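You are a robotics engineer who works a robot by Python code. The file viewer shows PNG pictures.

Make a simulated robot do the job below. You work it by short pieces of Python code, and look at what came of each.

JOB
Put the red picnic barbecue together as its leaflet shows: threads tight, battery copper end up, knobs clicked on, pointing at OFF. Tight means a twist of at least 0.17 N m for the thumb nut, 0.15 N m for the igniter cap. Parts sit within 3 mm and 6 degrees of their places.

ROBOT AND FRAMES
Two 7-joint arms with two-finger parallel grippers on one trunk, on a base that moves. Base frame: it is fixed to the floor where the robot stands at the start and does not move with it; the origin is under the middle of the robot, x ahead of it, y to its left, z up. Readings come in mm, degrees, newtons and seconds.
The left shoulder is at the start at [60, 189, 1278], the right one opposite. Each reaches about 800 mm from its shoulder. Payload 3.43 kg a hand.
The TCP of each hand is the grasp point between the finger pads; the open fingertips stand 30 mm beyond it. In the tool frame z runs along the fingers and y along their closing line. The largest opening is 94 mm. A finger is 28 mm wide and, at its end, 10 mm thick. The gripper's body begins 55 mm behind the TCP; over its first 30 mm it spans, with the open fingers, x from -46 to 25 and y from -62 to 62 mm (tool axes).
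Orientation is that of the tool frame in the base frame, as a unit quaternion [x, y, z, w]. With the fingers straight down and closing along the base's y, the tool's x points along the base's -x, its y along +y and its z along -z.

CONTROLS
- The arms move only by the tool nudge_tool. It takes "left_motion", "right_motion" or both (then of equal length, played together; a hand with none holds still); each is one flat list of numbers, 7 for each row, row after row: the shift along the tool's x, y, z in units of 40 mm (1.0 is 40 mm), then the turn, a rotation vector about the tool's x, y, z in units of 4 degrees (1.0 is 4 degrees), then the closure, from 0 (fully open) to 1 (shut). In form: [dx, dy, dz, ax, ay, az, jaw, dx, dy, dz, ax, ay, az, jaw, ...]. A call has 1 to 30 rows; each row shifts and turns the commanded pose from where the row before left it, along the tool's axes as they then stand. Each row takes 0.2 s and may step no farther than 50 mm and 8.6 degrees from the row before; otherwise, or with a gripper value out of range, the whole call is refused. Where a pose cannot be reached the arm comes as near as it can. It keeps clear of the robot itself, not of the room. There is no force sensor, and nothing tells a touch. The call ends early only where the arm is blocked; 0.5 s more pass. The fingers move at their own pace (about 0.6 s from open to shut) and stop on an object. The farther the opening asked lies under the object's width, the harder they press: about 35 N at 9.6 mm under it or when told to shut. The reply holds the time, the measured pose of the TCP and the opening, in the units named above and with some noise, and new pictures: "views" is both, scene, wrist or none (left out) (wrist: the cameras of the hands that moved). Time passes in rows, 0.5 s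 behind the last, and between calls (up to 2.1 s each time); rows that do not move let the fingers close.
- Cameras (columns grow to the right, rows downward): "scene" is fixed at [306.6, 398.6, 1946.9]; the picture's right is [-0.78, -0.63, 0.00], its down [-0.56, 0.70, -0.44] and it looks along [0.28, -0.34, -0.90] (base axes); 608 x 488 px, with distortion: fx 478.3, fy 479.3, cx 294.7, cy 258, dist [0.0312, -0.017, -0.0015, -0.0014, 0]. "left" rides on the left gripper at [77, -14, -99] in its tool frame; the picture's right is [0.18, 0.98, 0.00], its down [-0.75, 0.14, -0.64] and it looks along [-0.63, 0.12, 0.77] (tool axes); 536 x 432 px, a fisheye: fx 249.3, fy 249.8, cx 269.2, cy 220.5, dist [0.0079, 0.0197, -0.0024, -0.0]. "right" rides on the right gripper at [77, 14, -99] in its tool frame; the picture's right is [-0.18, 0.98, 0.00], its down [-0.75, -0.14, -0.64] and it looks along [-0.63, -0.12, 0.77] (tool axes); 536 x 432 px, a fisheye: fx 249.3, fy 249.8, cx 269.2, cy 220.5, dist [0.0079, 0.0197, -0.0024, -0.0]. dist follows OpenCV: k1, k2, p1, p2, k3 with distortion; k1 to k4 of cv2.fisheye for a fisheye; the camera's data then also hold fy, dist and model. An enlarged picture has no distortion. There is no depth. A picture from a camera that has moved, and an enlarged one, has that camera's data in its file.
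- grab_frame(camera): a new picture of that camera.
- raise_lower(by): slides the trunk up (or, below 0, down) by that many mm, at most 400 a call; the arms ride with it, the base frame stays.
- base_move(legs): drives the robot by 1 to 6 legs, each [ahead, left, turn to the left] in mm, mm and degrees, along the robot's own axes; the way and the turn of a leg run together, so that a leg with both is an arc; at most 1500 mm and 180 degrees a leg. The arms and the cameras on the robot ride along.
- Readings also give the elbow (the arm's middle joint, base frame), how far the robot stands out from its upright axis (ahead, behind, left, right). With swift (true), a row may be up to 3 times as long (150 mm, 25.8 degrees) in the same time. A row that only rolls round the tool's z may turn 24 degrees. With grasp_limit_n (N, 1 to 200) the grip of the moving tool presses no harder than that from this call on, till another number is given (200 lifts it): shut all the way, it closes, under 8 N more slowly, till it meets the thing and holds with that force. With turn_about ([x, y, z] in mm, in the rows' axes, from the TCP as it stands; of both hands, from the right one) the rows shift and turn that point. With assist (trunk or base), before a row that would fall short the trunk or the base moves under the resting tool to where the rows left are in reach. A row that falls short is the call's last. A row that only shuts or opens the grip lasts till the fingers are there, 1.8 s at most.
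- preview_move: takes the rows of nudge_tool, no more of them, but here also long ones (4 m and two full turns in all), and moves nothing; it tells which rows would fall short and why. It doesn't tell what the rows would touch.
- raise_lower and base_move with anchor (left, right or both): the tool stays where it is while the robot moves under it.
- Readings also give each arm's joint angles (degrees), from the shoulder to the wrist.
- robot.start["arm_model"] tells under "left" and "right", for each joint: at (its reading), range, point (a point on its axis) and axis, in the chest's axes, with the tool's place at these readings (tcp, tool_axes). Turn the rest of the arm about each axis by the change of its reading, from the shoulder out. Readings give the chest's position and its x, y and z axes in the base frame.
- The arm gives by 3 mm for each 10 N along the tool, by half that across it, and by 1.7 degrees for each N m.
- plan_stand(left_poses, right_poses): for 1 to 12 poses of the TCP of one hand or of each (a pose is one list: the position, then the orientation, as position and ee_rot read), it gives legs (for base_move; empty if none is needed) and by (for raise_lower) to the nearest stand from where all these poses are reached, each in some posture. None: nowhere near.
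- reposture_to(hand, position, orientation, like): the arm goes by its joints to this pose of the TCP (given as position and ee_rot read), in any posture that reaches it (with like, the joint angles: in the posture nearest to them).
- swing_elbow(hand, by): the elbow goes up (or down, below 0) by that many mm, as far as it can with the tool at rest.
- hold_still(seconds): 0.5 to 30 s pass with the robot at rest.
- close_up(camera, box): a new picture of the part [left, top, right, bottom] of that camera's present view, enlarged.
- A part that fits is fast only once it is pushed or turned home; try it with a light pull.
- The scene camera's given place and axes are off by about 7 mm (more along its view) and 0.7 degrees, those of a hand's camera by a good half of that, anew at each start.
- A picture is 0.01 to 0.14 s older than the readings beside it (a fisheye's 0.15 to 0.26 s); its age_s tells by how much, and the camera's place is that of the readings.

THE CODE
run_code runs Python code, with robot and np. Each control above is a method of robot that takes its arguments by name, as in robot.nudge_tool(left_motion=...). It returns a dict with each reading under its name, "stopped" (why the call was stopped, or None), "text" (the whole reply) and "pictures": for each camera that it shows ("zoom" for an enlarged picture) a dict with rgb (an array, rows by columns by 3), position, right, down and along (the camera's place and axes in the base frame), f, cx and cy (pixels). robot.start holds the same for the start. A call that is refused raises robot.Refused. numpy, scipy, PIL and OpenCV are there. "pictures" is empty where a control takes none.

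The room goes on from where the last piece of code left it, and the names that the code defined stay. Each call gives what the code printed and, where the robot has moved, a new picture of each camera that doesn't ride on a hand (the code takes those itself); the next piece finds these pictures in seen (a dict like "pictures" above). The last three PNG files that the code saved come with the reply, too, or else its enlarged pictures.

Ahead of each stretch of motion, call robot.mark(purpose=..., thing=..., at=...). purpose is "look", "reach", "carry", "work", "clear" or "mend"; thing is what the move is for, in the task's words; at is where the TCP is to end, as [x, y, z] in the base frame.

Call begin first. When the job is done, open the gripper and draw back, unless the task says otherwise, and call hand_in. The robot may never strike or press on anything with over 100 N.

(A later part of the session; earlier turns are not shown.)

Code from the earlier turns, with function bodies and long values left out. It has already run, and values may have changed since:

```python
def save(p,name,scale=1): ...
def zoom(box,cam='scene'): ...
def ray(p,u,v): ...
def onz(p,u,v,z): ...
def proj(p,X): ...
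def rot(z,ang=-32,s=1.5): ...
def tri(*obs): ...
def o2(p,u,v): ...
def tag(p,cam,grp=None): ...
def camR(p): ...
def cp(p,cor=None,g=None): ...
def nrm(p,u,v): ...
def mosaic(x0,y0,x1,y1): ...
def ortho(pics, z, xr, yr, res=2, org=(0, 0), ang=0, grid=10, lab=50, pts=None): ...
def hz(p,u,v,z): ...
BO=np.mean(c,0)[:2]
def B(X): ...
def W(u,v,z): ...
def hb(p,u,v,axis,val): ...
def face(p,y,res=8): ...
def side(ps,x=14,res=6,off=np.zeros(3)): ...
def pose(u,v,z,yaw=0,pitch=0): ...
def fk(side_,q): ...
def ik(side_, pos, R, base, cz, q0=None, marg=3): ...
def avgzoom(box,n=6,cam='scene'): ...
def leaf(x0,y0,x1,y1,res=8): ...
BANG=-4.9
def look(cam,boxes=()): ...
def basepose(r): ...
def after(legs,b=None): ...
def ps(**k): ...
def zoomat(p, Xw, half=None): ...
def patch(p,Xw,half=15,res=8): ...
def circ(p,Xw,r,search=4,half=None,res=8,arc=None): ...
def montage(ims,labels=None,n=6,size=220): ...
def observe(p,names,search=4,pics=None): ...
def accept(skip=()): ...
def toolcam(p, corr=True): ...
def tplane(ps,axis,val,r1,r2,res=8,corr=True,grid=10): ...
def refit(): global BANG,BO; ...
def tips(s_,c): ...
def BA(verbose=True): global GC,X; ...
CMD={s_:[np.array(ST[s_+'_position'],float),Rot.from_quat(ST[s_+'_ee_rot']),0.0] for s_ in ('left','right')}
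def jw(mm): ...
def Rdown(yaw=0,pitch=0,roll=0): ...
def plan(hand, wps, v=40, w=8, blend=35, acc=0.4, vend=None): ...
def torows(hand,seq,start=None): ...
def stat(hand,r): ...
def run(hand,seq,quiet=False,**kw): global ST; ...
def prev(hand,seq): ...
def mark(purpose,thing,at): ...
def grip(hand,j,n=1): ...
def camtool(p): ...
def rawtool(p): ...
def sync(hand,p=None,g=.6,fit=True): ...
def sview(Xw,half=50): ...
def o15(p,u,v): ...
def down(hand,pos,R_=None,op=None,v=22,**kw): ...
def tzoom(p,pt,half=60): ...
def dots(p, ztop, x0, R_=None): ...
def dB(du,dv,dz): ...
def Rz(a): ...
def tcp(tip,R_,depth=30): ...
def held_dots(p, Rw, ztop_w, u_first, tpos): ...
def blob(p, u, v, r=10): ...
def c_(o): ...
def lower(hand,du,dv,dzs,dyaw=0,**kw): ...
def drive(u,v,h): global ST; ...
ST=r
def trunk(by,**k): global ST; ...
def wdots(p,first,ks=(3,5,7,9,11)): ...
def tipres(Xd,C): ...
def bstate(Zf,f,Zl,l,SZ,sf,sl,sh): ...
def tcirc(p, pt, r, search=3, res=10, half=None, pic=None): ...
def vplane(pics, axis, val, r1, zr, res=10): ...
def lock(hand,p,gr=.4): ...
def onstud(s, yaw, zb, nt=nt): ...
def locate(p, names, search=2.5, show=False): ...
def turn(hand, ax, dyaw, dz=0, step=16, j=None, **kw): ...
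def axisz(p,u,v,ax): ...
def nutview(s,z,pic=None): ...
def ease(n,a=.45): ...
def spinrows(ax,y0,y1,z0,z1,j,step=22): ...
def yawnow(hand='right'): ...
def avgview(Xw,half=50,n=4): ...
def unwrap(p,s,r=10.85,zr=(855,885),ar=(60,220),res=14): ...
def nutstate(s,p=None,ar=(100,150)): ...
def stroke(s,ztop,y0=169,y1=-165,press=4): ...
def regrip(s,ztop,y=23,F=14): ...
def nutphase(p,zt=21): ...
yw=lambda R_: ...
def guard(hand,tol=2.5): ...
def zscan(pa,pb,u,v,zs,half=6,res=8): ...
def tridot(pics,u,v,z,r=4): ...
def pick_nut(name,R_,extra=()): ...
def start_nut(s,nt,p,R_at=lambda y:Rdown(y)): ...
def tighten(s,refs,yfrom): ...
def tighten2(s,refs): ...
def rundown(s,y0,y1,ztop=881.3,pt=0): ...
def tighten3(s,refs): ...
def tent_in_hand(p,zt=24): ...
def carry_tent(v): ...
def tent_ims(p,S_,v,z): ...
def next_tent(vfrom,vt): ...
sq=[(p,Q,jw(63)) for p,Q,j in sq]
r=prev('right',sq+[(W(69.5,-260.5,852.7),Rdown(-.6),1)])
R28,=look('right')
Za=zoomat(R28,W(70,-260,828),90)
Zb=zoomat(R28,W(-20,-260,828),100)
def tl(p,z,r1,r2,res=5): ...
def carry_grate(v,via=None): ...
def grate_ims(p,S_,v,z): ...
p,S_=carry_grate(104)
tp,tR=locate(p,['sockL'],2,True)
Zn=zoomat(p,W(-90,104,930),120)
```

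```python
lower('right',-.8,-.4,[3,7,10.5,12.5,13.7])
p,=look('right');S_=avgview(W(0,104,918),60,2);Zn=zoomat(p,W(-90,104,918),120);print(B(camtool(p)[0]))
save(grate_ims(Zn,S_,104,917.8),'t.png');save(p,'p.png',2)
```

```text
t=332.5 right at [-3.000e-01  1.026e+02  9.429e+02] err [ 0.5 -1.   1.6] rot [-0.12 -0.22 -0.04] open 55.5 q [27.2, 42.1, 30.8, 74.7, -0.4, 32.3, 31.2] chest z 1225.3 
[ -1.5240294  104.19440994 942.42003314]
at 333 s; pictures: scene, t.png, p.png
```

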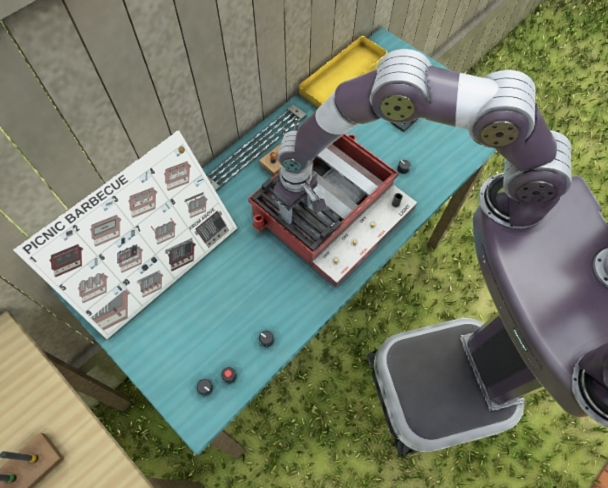

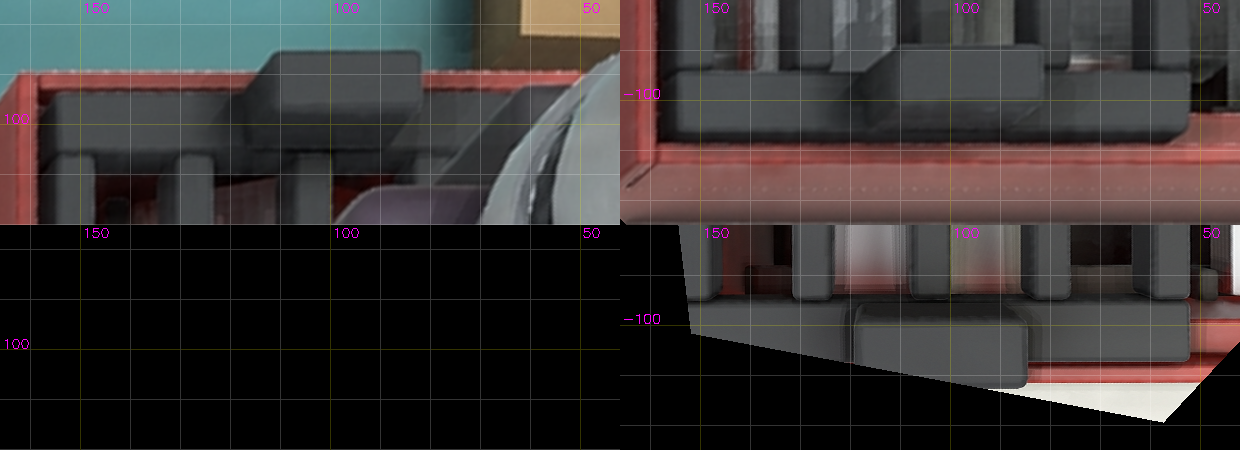

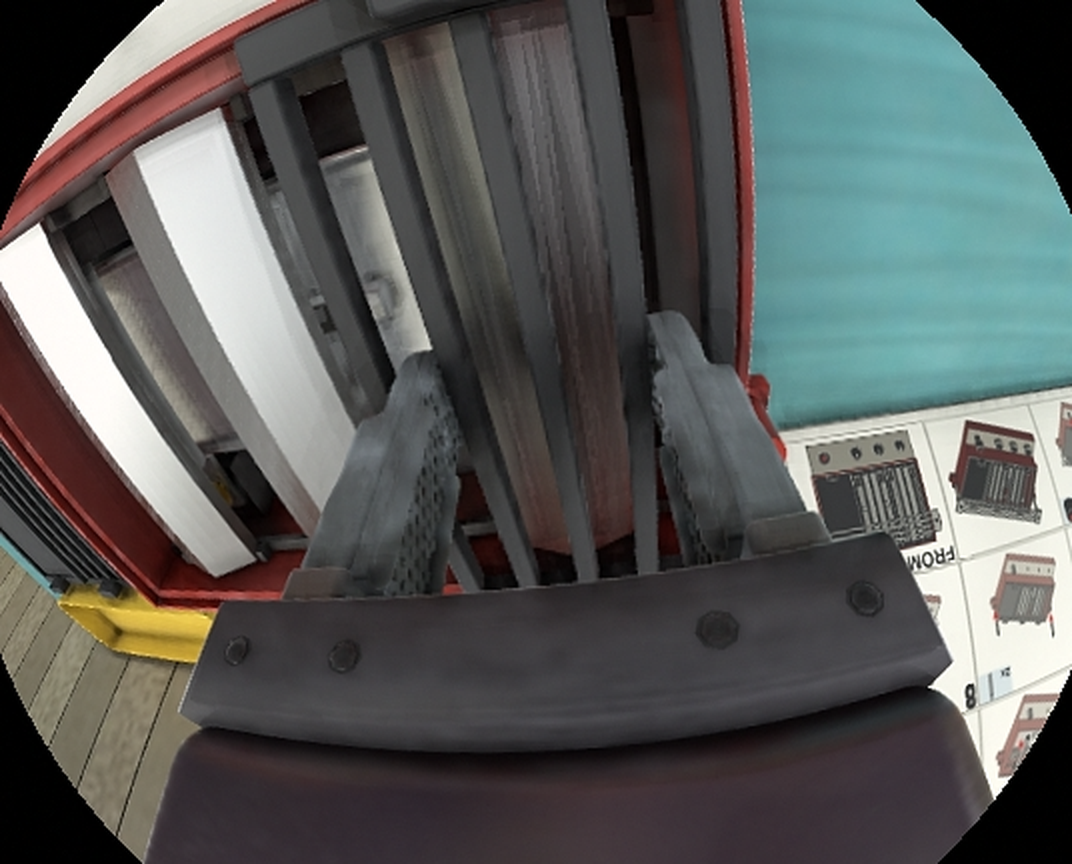

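```python
for pit in (0,3,6):
    sq=plan('right',[(W(0,104,975),None,None),(W(105.5,-402,975),Rdown(0,pit),None),(W(105.5,-402,852.7),None,None)],blend=[18,30],v=46,vend=.3)
    r=prev('right',sq)
```

```text
17 rows: every row is in reach
17 rows: every row is in reach
17 rows: every row is in reach
at 333 s; pictures: scene
```

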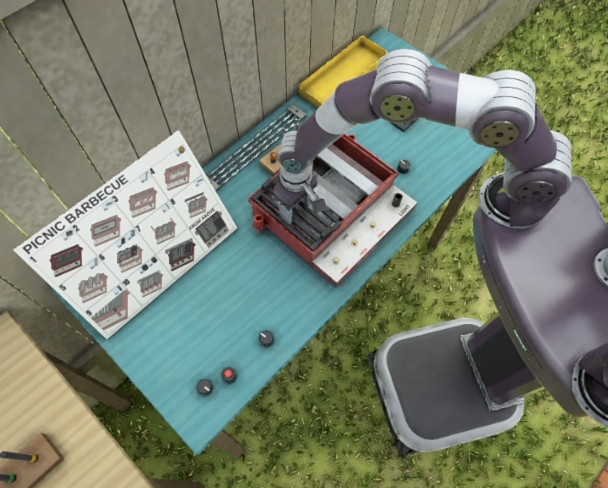

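```python
mark('clear','grate',W(0,104,975))
run('right',grip('right',jw(60.5)),grasp_limit_n=200,quiet=True)
mark('reach','grate',W(105.5,-402,852.7))
b=B(CMD['right'][0])
sq=plan('right',[(W(b[0],b[1],985),None,None),(W(90,-330,965),Rdown(0),None),(W(105.5,-402,925),None,None),(W(105.5,-402,878),None,None)],blend=[18,40,20],v=44,vend=.25)
sq=[(p,Q,jw(60.5)) for p,Q,j in sq]
r=prev('right',sq+[(W(105.5,-402,852.7),Rdown(0),1)]);assert 'every row is in reach' in r['text']
run('right',sq)
R29,=look('right');Za=zoomat(R29,W(105,-402,828),90);Zb=zoomat(R29,W(15,-402,828),100)
save(ortho([Za,Zb],828.7,(-20,220),(-470,-330),5,BO,BANG),'t1.png');save(R29,'p.png',2)
print(B(camtool(R29)[0]))
S_=avgview(W(0,104,918),60,2);save(ortho([S_],917.8,(-120,120),(30,170),4,BO,BANG),'t0.png')
```

```text
18 rows: every row is in reach
t=337.7 right at [ 107.  -401.9  877.5] err [ 1.5  0.1 -0.5] rot [-0.12 -0.22  0.3 ] open 60.4 q [87.6, 86.8, -2.0, 40.5, 0.0, 54.4, -29.6] chest z 1222.2 
[ 106.1164171  -400.83244834  876.60412742]
at 338 s; pictures: scene, t1.png, p.png, t0.png
```

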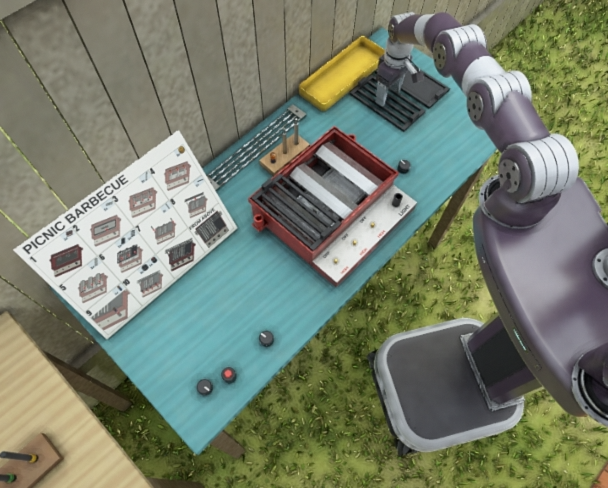

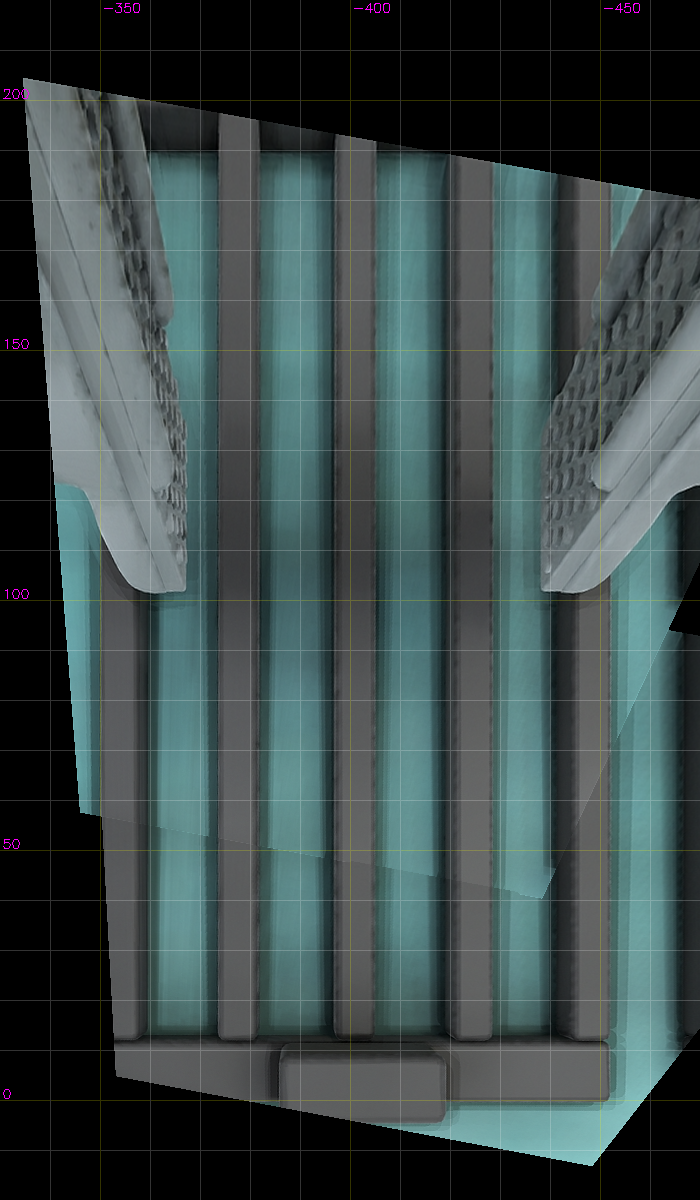

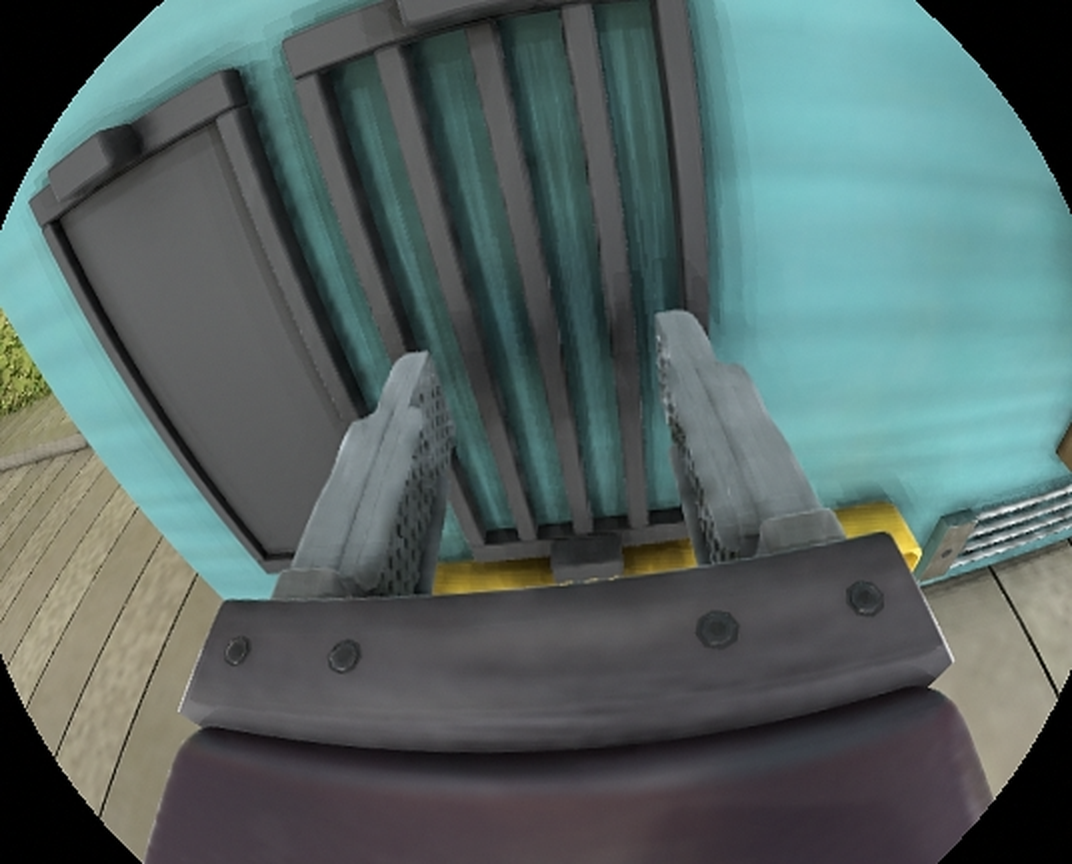

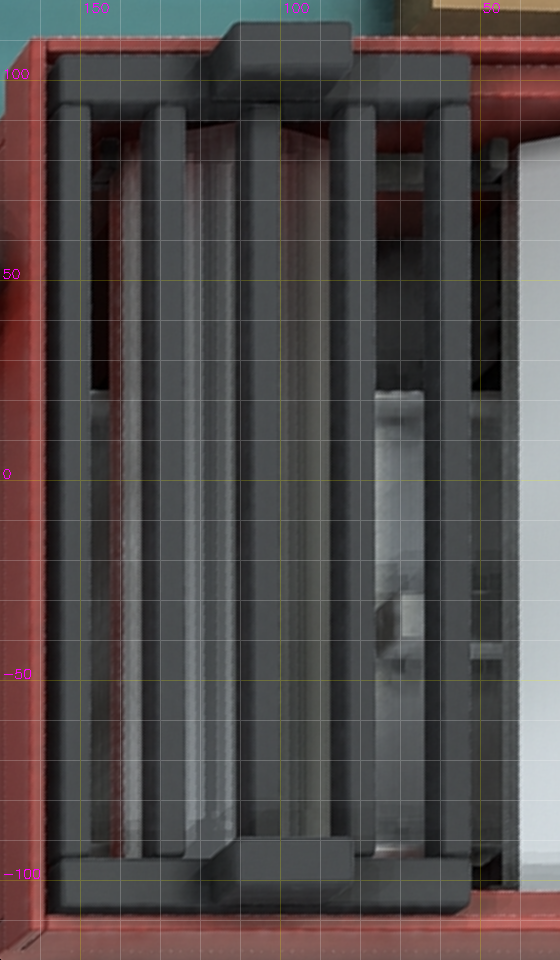

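```python
GZ1=zoomat(R29,W(10,-523,832),45);GZ2=zoomat(R29,W(100,-523,828),90)
down('right',W(105.4,-402.2,853.0),Rdown(-.1),60.5,v=14); guard('right')
run('right',grip('right',1),grasp_limit_n=18)
assert 53.5<ST['right_opening']<57.5
p,S_=carry_grate(0)
print(B(camtool(p)[0]))
Zn=zoomat(p,W(-90,0,930),120)
save(grate_ims(Zn,S_,0,953.3-23.8),'t.png');save(p,'p.png',2);save(GZ1,'t0.png',2)
```

```text
t=339.0 right at [ 105.5 -401.1  850.2] err [ 0.1  1.1 -2.8] rot [-0.12 -0.11  0.4 ] open 60.4 q [87.6, 92.4, -3.1, 35.6, 0.0, 54.9, -29.6] chest z 1222.2 
t=339.7 right at [ 104.5 -403.2  850.5] err [-0.9 -1.  -2.5] rot [-0.23 -0.1   0.06] open 55.1 q [87.6, 92.4, -3.1, 35.6, -0.1, 54.8, -29.5] chest z 1222.2 
20 rows: right hand would fall short: row 4 (row 4: joint 6 at its end (1 is at the shoulder); short by 10.0 mm and 0.0 degrees; another posture of the arm reaches the last pose; with assist the robot looks for a place from which the rows are in reach)
Traceback (most recent call last):
  File "code118", line 5, in <module>
    p,S_=carry_grate(0)
         ~~~~~~~~~~~^^^
  File "code114", line 6, in carry_grate
    r=prev('right',sq+[(W(0,v,940),Rdown(0),1)]);assert 'every row is in reach' in r['text']
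                                                        ^^^^^^^^^^^^^^^^^^^^^^^^^^^^^^^^^^^^
AssertionError
at 340 s; pictures: scene, 788_zoom.png, 789_zoom.png
```

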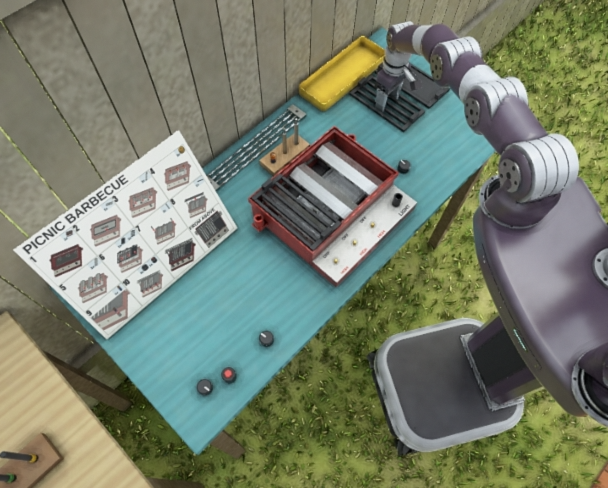

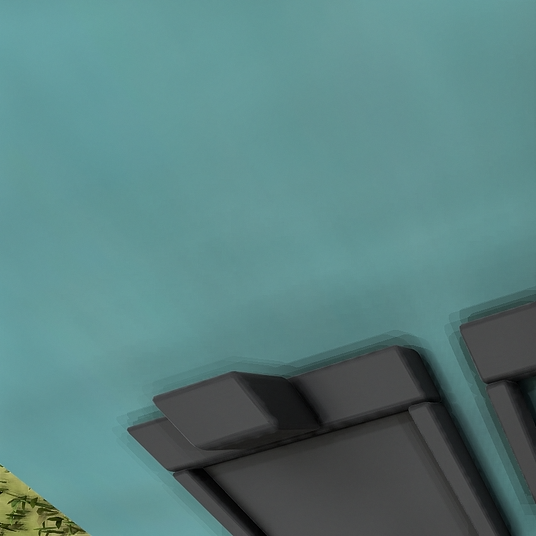

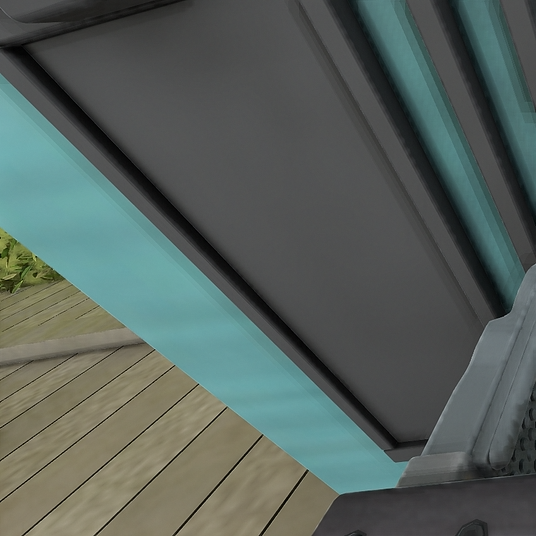

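```python
p,=look('right');Zn=zoomat(p,W(15,-402,828),110);print(B(camtool(p)[0]))
save(tl(Zn,23,(20,120),(-65,65)),'t0.png')
CMD['right'][0]=CMD['right'][0]+[0,0,-1.8]
sq=plan('right',[(W(105.4,-402.2,875),None,None),(W(70,-350,940),None,None),(W(45,-270,978),Rdown(0),None),(W(0,0,978),Rdown(0),None),(W(0,0,955),None,None)],blend=[10,30,30,10],v=34,acc=.3,vend=.25)
r=prev('right',sq+[(W(0,0,940),Rdown(0),1)]);print(np.array([B(s[0]) for s in sq]).round(0))
```

```text
[ 105.07566574 -400.11556248  851.1685806 ]
19 rows: every row is in reach
[[ 105. -402.  861.]
 [ 103. -398.  879.]
 [  91. -382.  901.]
 [  79. -363.  924.]
 [  67. -340.  943.]
 [  58. -312.  958.]
 [  50. -284.  971.]
 [  42. -253.  977.]
 [  37. -221.  978.]
 [  32. -189.  978.]
 [  26. -157.  978.]
 [  21. -125.  978.]
 [  16.  -93.  978.]
 [  10.  -61.  978.]
 [   5.  -29.  978.]
 [   1.   -5.  977.]
 [   0.    0.  963.]
 [   0.    0.  955.]]
at 340 s; pictures: scene, t0.png
```

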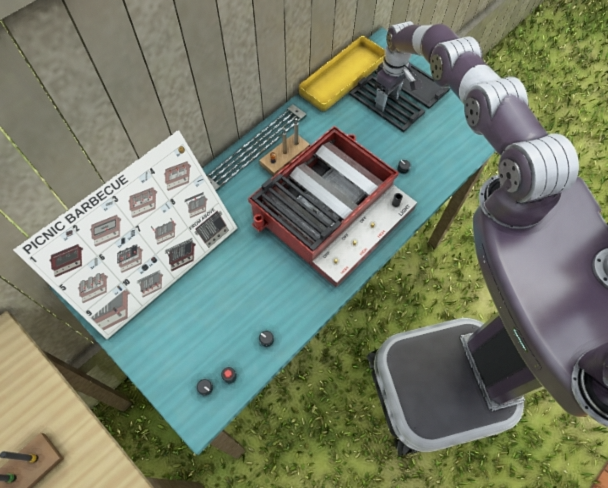

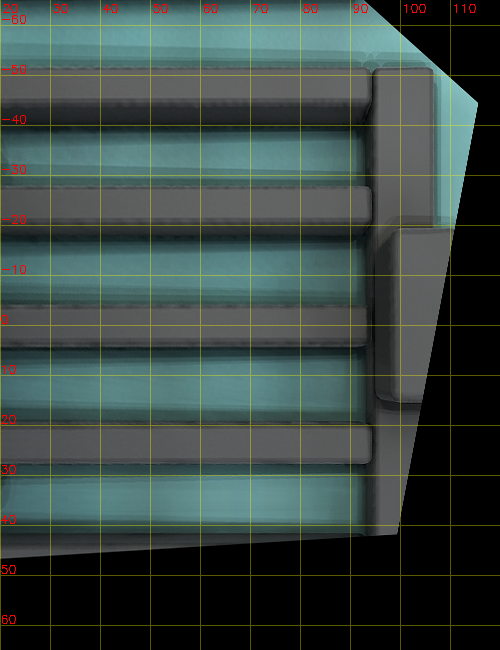

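```python
mark('carry','grate',W(0,0,941))
run('right',sq);assert 52<ST['right_opening']<58
p,=look('right');S_=avgview(W(0,0,925),60,2);Zn=zoomat(p,W(-90,0,930),120);tp=camtool(p)[0];print(B(tp))
save(grate_ims(Zn,S_,0,(tp[2]+ST['right_position'][2])/2-23),'t.png');save(p,'p.png',2)
```

```text
t=343.9 right at [1.100e+00 7.000e-01 9.553e+02] err [1.1 0.7 0.3] rot [-0.11  0.   -0.04] open 55.1 q [39.9, 42.1, 17.1, 97.1, -0.4, 23.6, 18.5] chest z 1225.3 
[-4.36135624e-01  1.85480406e+00  9.56584421e+02]
at 344 s; pictures: scene, t.png, p.png
```

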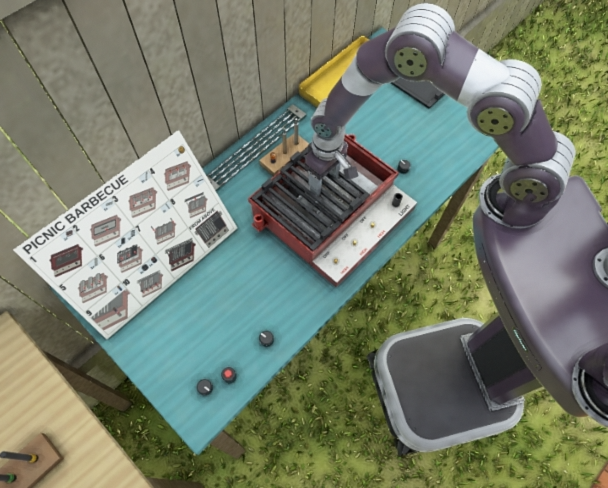

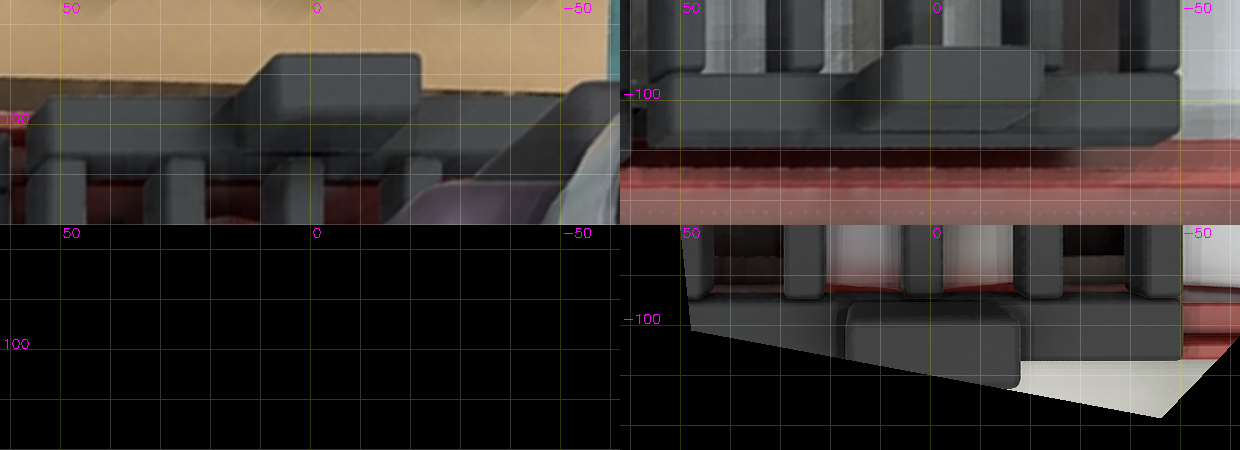

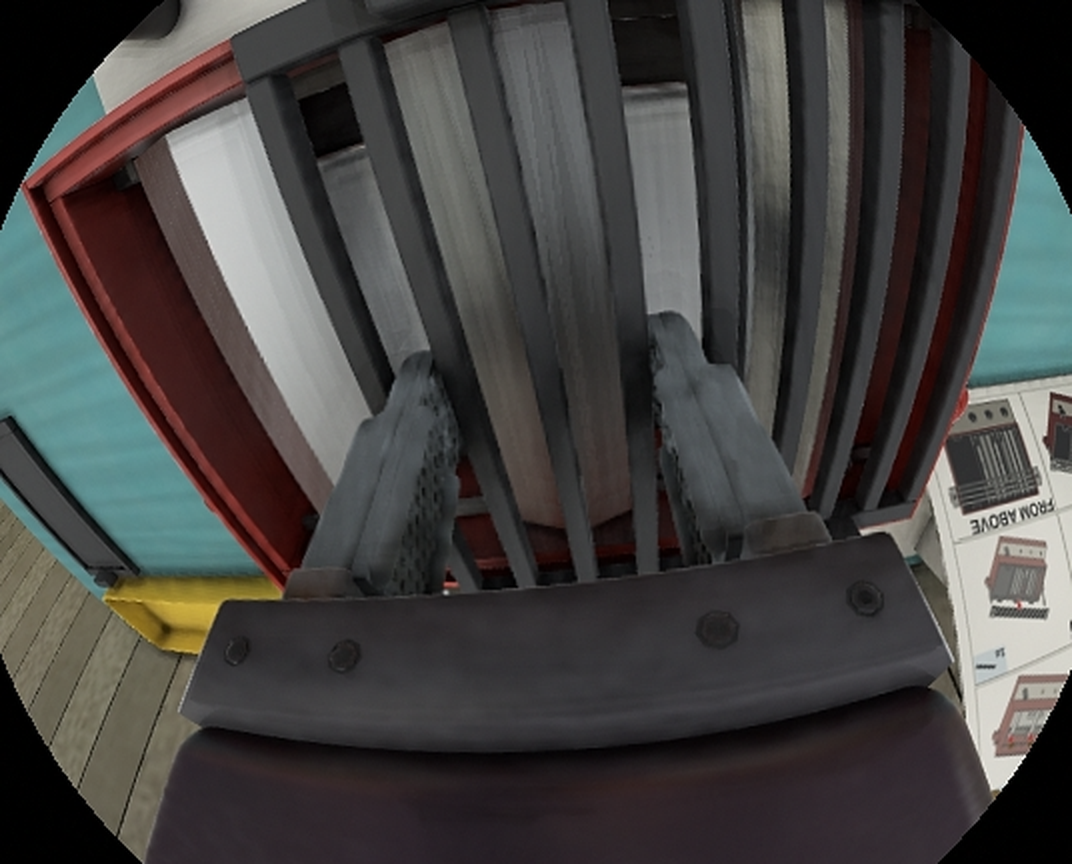

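```python
lower('right',.3,-1.1,[3,8,12.5,15,16.3])
p,=look('right');S_=avgview(W(0,0,918),60,2);Zn=zoomat(p,W(-90,0,918),120);print(B(camtool(p)[0]))
save(grate_ims(Zn,S_,0,917.8),'t.png');save(p,'p.png',2)
SG3=avgview(W(107,-520,830),45,3);save(ortho([SG3],828.7,(-20,240),(-600,-450),4,BO,BANG),'t0.png')
```

```text
t=345.2 right at [4.000e-01 8.000e-01 9.404e+02] err [0.1 1.9 1.7] rot [-0.23 -0.1  -0.04] open 55.1 q [40.1, 44.2, 17.7, 95.9, -0.4, 22.1, 18.3] chest z 1225.4 
[2.07637376e-01 3.43085746e-01 9.42285920e+02]
at 345 s; pictures: scene, t.png, p.png, t0.png
```

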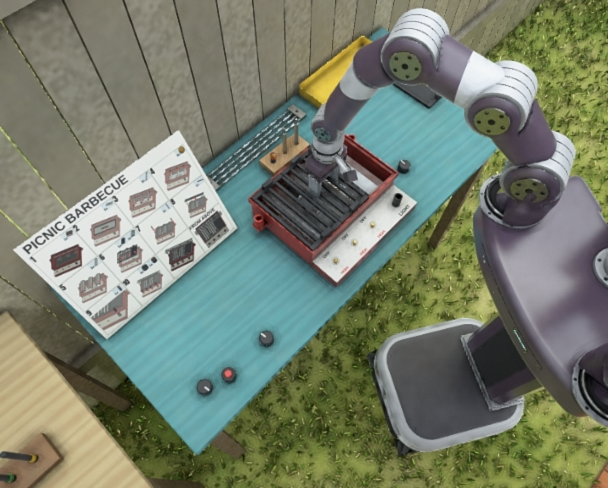

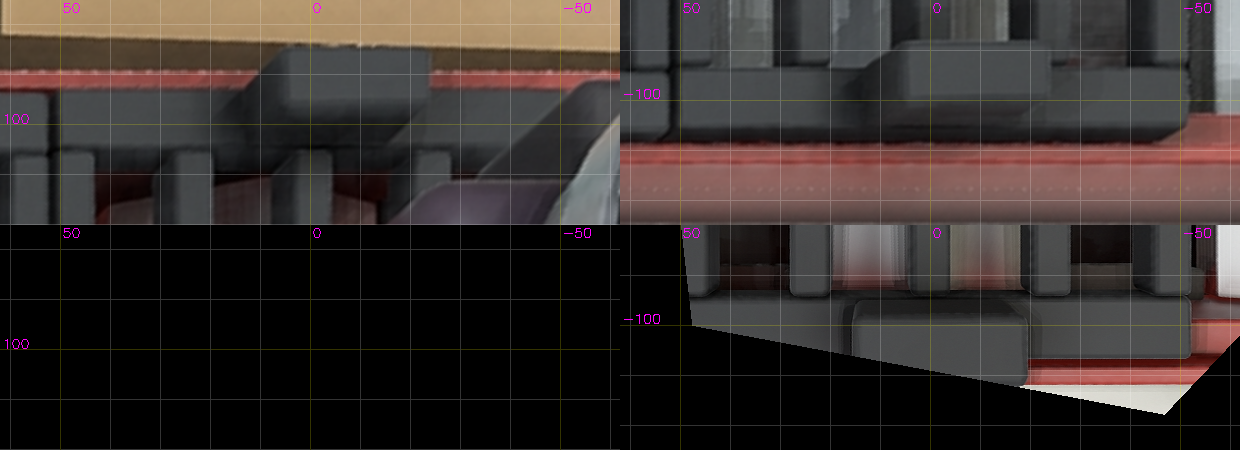

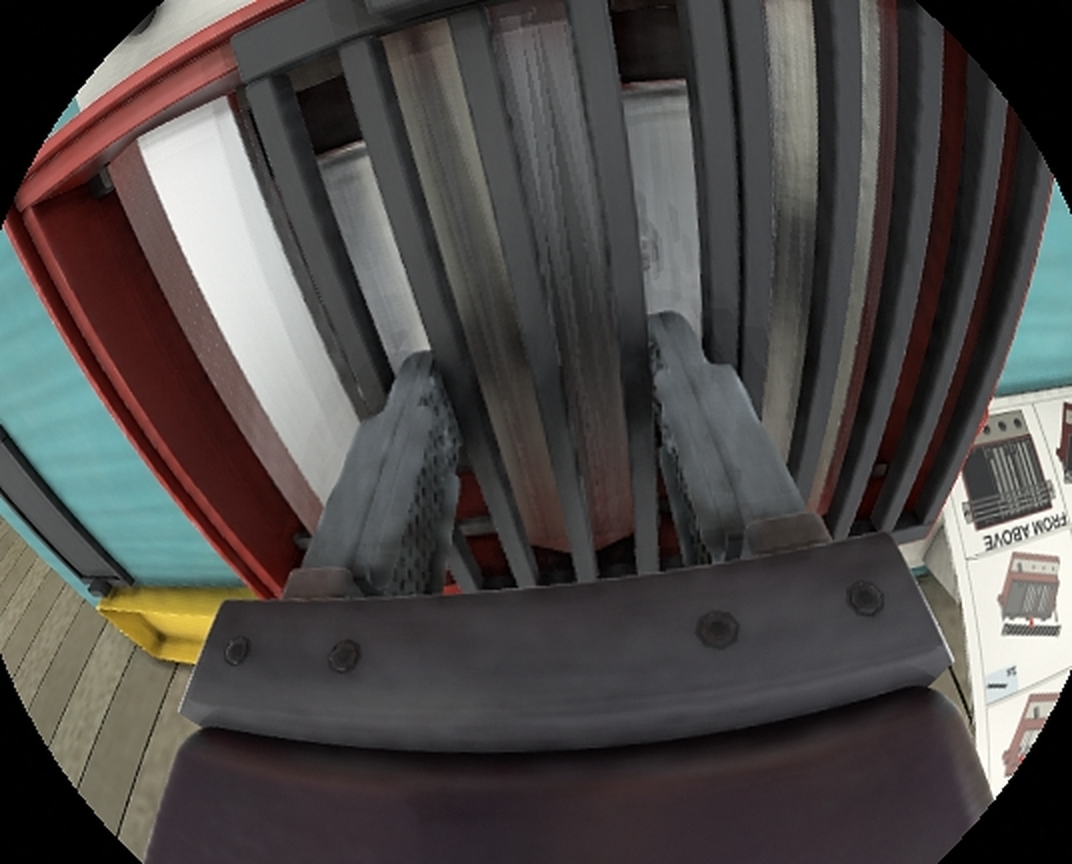

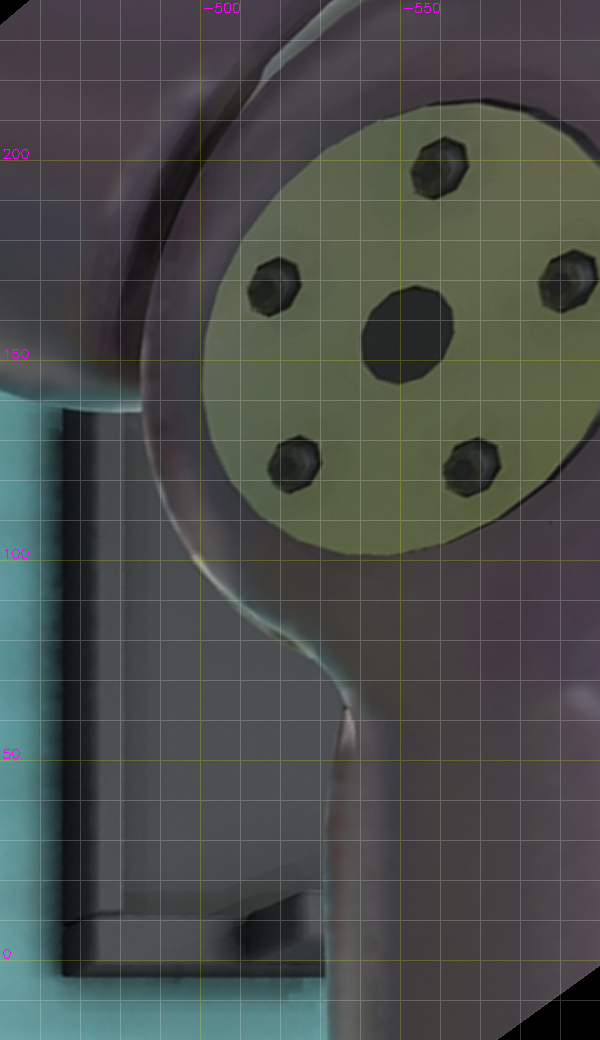

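```python
b=B(CMD['right'][0])
for yw in (90,-90):
    sq=plan('right',[(W(b[0],b[1],980),None,None),(W(-10,-330,960),Rdown(yw*.75),jw(26)),(W(6,-524,905),Rdown(yw),None),(W(6,-524,885),None,None)],blend=[18,40,10],v=44,vend=.25)
    r=prev('right',sq+[(W(6,-524,855),Rdown(yw),1),(W(6,-524,880),Rdown(yw),1),(W(-30,-400,960),Rdown(yw),1),(W(-100,-104,985),Rdown(yw),1),(W(-100,-104,944),Rdown(yw),1)])
im=np.hstack([ortho([GZ1],z,(-15,35),(-585,-465),5,BO,BANG) for z in (828.7,842.7)]);save(im,'t0.png')
save(ortho([GZ1,GZ2],828.7,(-15,215),(-590,-460),4,BO,BANG),'t1.png')
```

```text
22 rows: every row is in reach
22 rows: every row is in reach
at 345 s; pictures: scene, t0.png, t1.png
```

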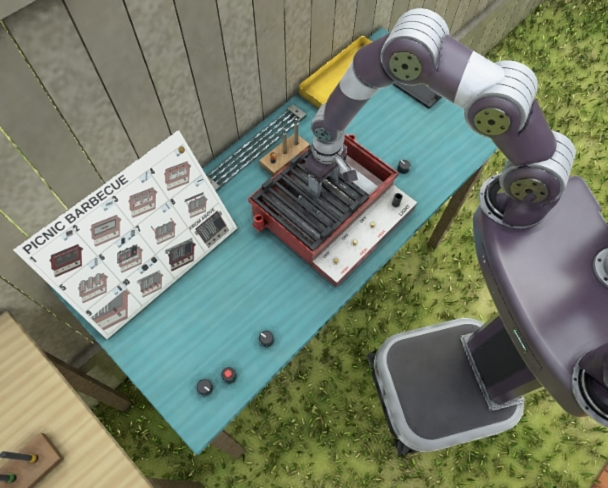

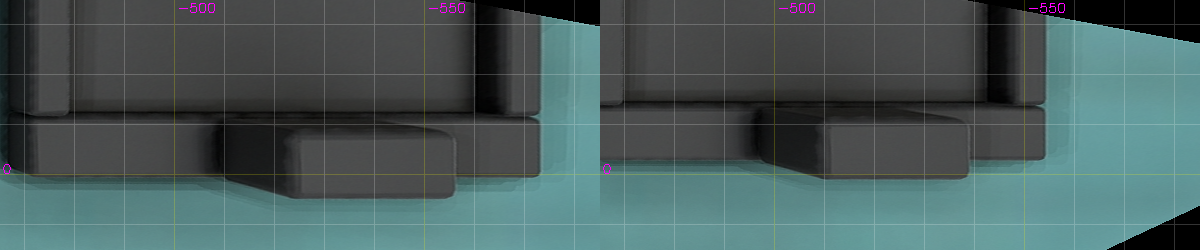

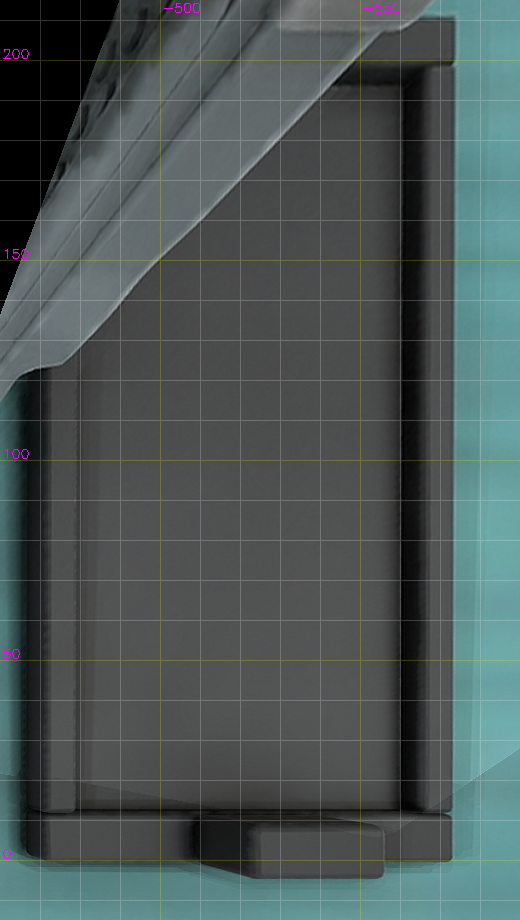

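```python
mark('clear','grate',W(0,0,975))
run('right',grip('right',jw(60.5)),grasp_limit_n=200,quiet=True)
mark('reach','griddle',W(5.8,-523.3,856))
b=B(CMD['right'][0])
sq=plan('right',[(W(b[0],b[1],985),None,jw(60.5)),(W(-5,-380,955),Rdown(78),jw(26)),(W(5.8,-523.3,912),Rdown(90),None),(W(5.8,-523.3,888),None,None)],blend=[18,40,12],v=44,vend=.25)
r=prev('right',sq+[(W(5.8,-523.3,855),Rdown(90),1)]);assert 'every row is in reach' in r['text']
print(np.array([[*B(s[0]),s[2]*100] for s in sq[:6]]).round(0))
run('right',sq)
R30,=look('right');Za=zoomat(R30,W(6,-523,835),70);Zb=zoomat(R30,W(120,-523,828),100)
save(np.hstack([ortho([Za],z,(-25,45),(-580,-465),5,BO,BANG) for z in (828.7,844.7)]),'t1.png');save(R30,'p.png',2)
print(B(camtool(R30)[0]))
S_=avgview(W(0,50,918),70,2);save(ortho([S_],917.8,(-120,120),(-170,170),3.5,BO,BANG),'t0.png')
```

```text
18 rows: every row is in reach
[[   0.   -1.  956.   36.]
 [   0.  -13.  983.   37.]
 [  -0.  -51.  981.   41.]
 [  -1.  -90.  978.   44.]
 [  -1. -128.  975.   48.]
 [  -2. -166.  972.   52.]]
t=350.9 right at [   7.9 -524.7  888.3] err [ 2.1 -1.4  0.3] rot [ 0.23 -0.25 -0.22] open 26.5 q [103.9, 83.8, -0.2, 42.9, 0.3, 53.6, -135.7] chest z 1225.4 
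[   7.65788604 -523.94144509  888.26229514]
at 351 s; pictures: scene, t1.png, p.png, t0.png
```

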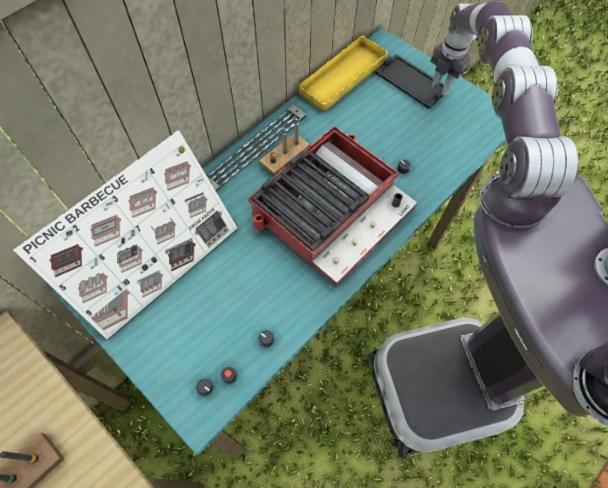

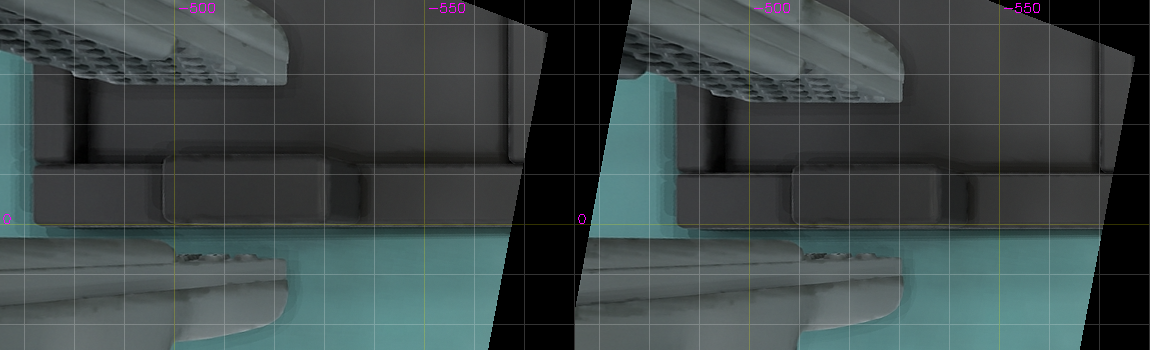

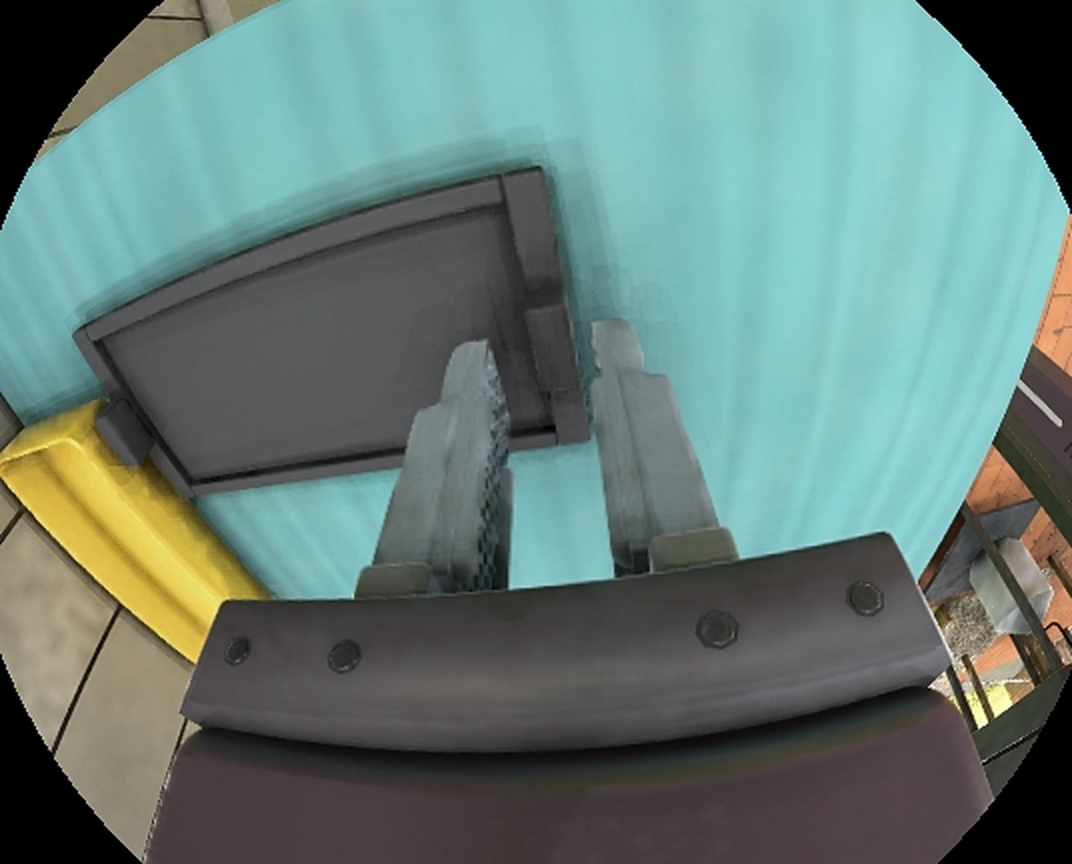

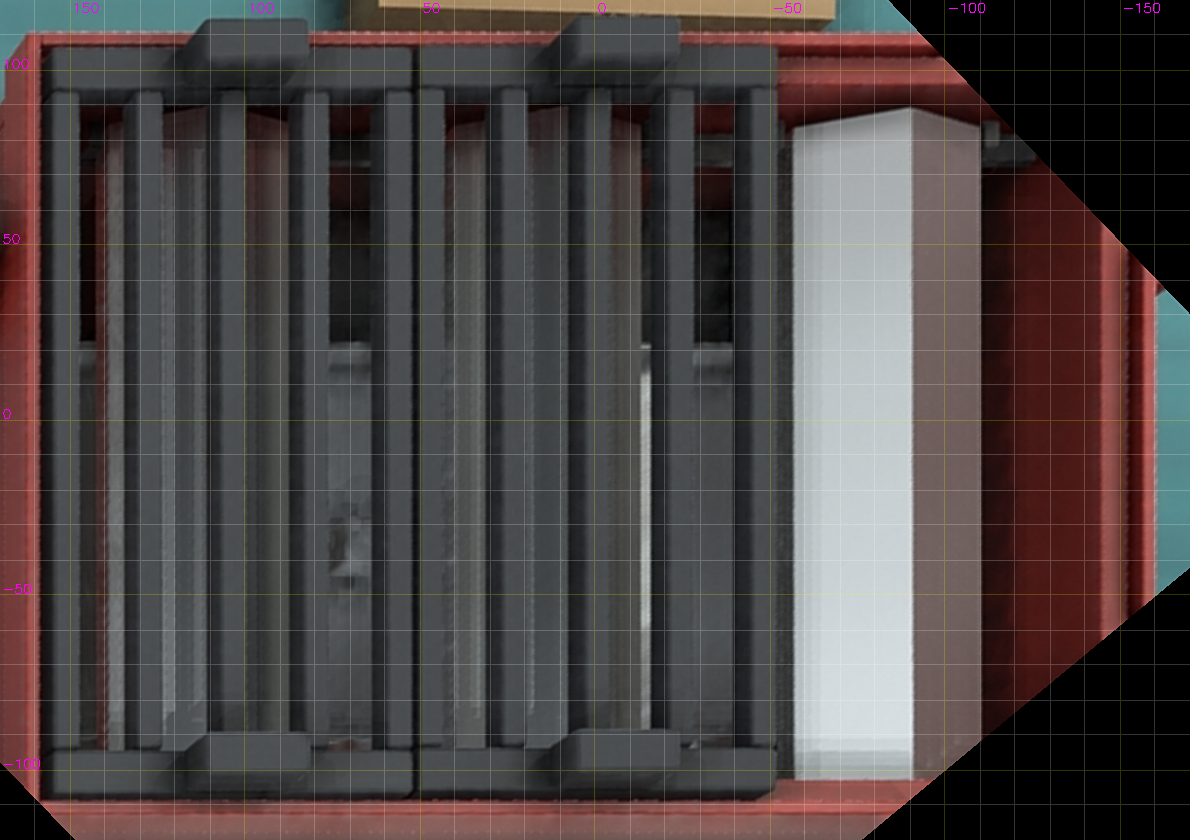

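```python
lock('right',R30,.4)
down('right',W(5.9,-523.2,859.3),Rdown(90),24,v=16); guard('right')
run('right',grip('right',1),grasp_limit_n=24)
G0,=look('right');print(B(camtool(G0)[0]));G0f=zoomat(G0,W(205,-523,832),50);G0n=zoomat(G0,W(10,-540,832),60)
assert 9<ST['right_opening']<13.5
mark('carry','griddle',W(-100,-104.5,948))
lower('right',0,0,[-3,-8,-14,-20,-24])
G1,=look('right');G1f=zoomat(G1,W(205,-523,850),50)
save(np.hstack([G0['rgb'],G1['rgb']]),'p.png',1);save(np.hstack([G0f['rgb'],G1f['rgb']]),'t0.png',1)
S_=avgview(W(107,-523,840),40,1);save(S_,'t1.png',1)
```

```text
lock [ 1.8  -0.8   0.26] [ 0.1  -0.05 -0.1 ]
t=352.0 right at [   6.  -523.2  859.2] err [ 0.1 -0.  -0.1] rot [-0.09 -0.24 -0.06] open 23.5 q [103.9, 88.2, -0.4, 39.8, 0.3, 52.1, -136.0] chest z 1225.3 
t=353.1 right at [   5.8 -523.3  859.2] err [-0.1 -0.1 -0.1] rot [ 0.    0.   -0.06] open 12.8 q [103.8, 88.9, -0.8, 39.0, -0.2, 52.8, -135.6] chest z 1225.4 
[   3.80002466 -523.55300858  858.74687617]
t=354.7 right at [   5.6 -521.5  882.9] err [-0.3  1.7 -0.4] rot [-0.06  0.41  0.11] open 14.2 q [103.8, 83.0, 0.8, 44.0, -0.4, 52.2, -135.6] chest z 1226.0
at 355 s; pictures: scene, p.png, t0.png, t1.png
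```

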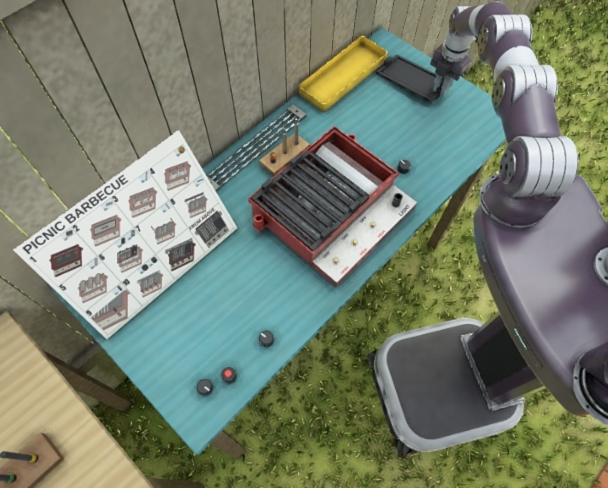

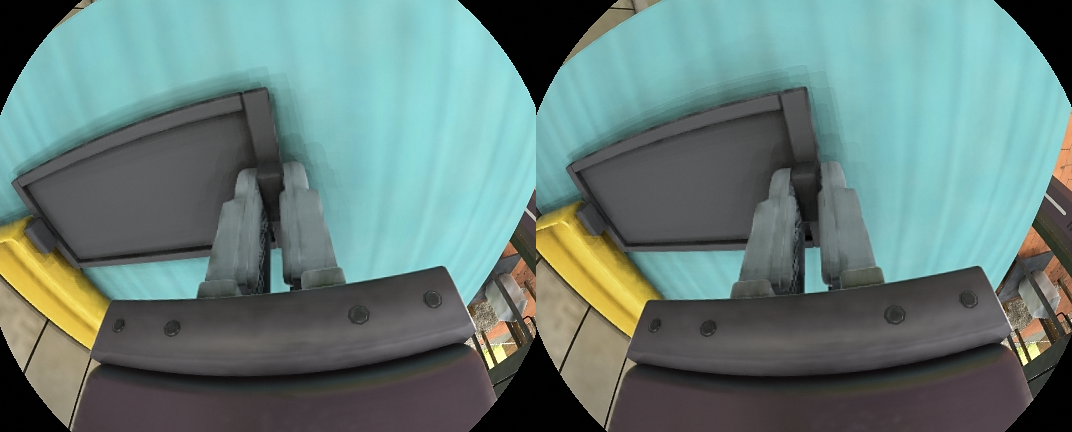

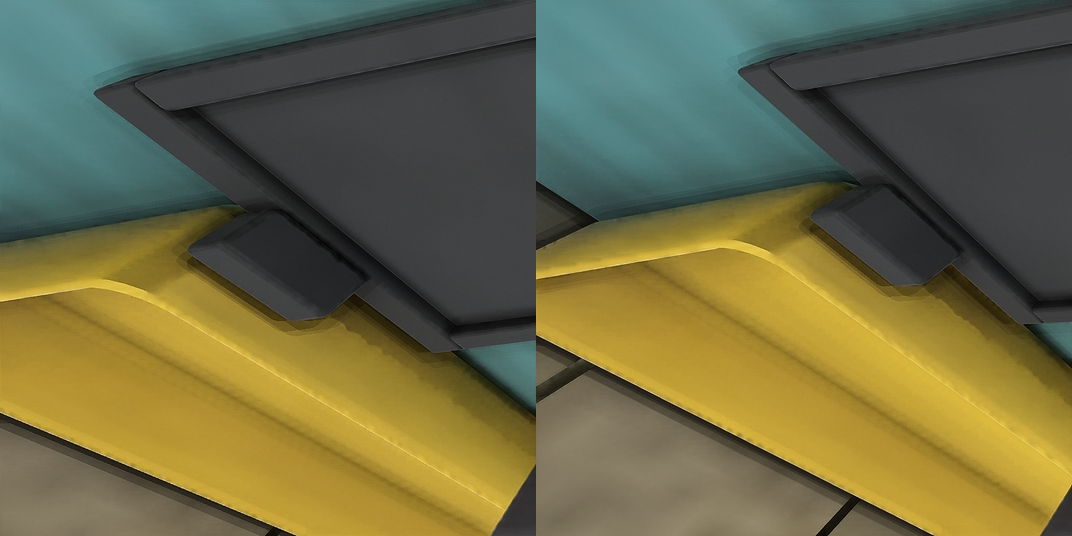

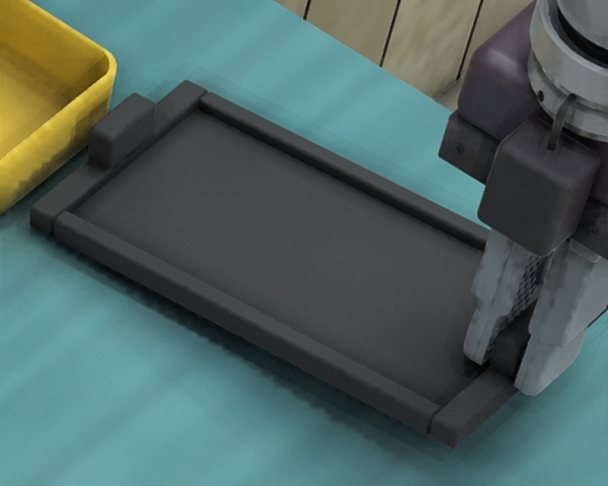

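```python
def avgpose(hand='right',n=12):
    P=[];Rv=[]
    for i in range(n):
        p,=look(hand);a,b=camtool(p);P.append(B(a)-B(CMD[hand][0]));Rv.append(Rz(-BANG).apply(np.degrees((b*CMD[hand][1].inv()).as_rotvec())))
    P=np.array(P);Rv=np.array(Rv);print('pos err',P.mean(0).round(2),'+-',(P.std(0)/n**.5).round(2),'rot err',Rv.mean(0).round(2),'+-',(Rv.std(0)/n**.5).round(2));return p
p=avgpose()
Z=zoomat(p,CMD['right'][0]+[0,0,-22],35);save(np.hstack([Z['rgb'],G0n['rgb']]),'t0.png',1)
S_=avgview(CMD['right'][0]+[0,0,-22],18,1);save(S_,'t1.png',1.5)
```

```text
pos err [-2.48  1.33 -0.47] +- [0. 0. 0.] rot err [-0.04  0.48  0.12] +- [0. 0. 0.]
at 355 s; pictures: t0.png, t1.png
```

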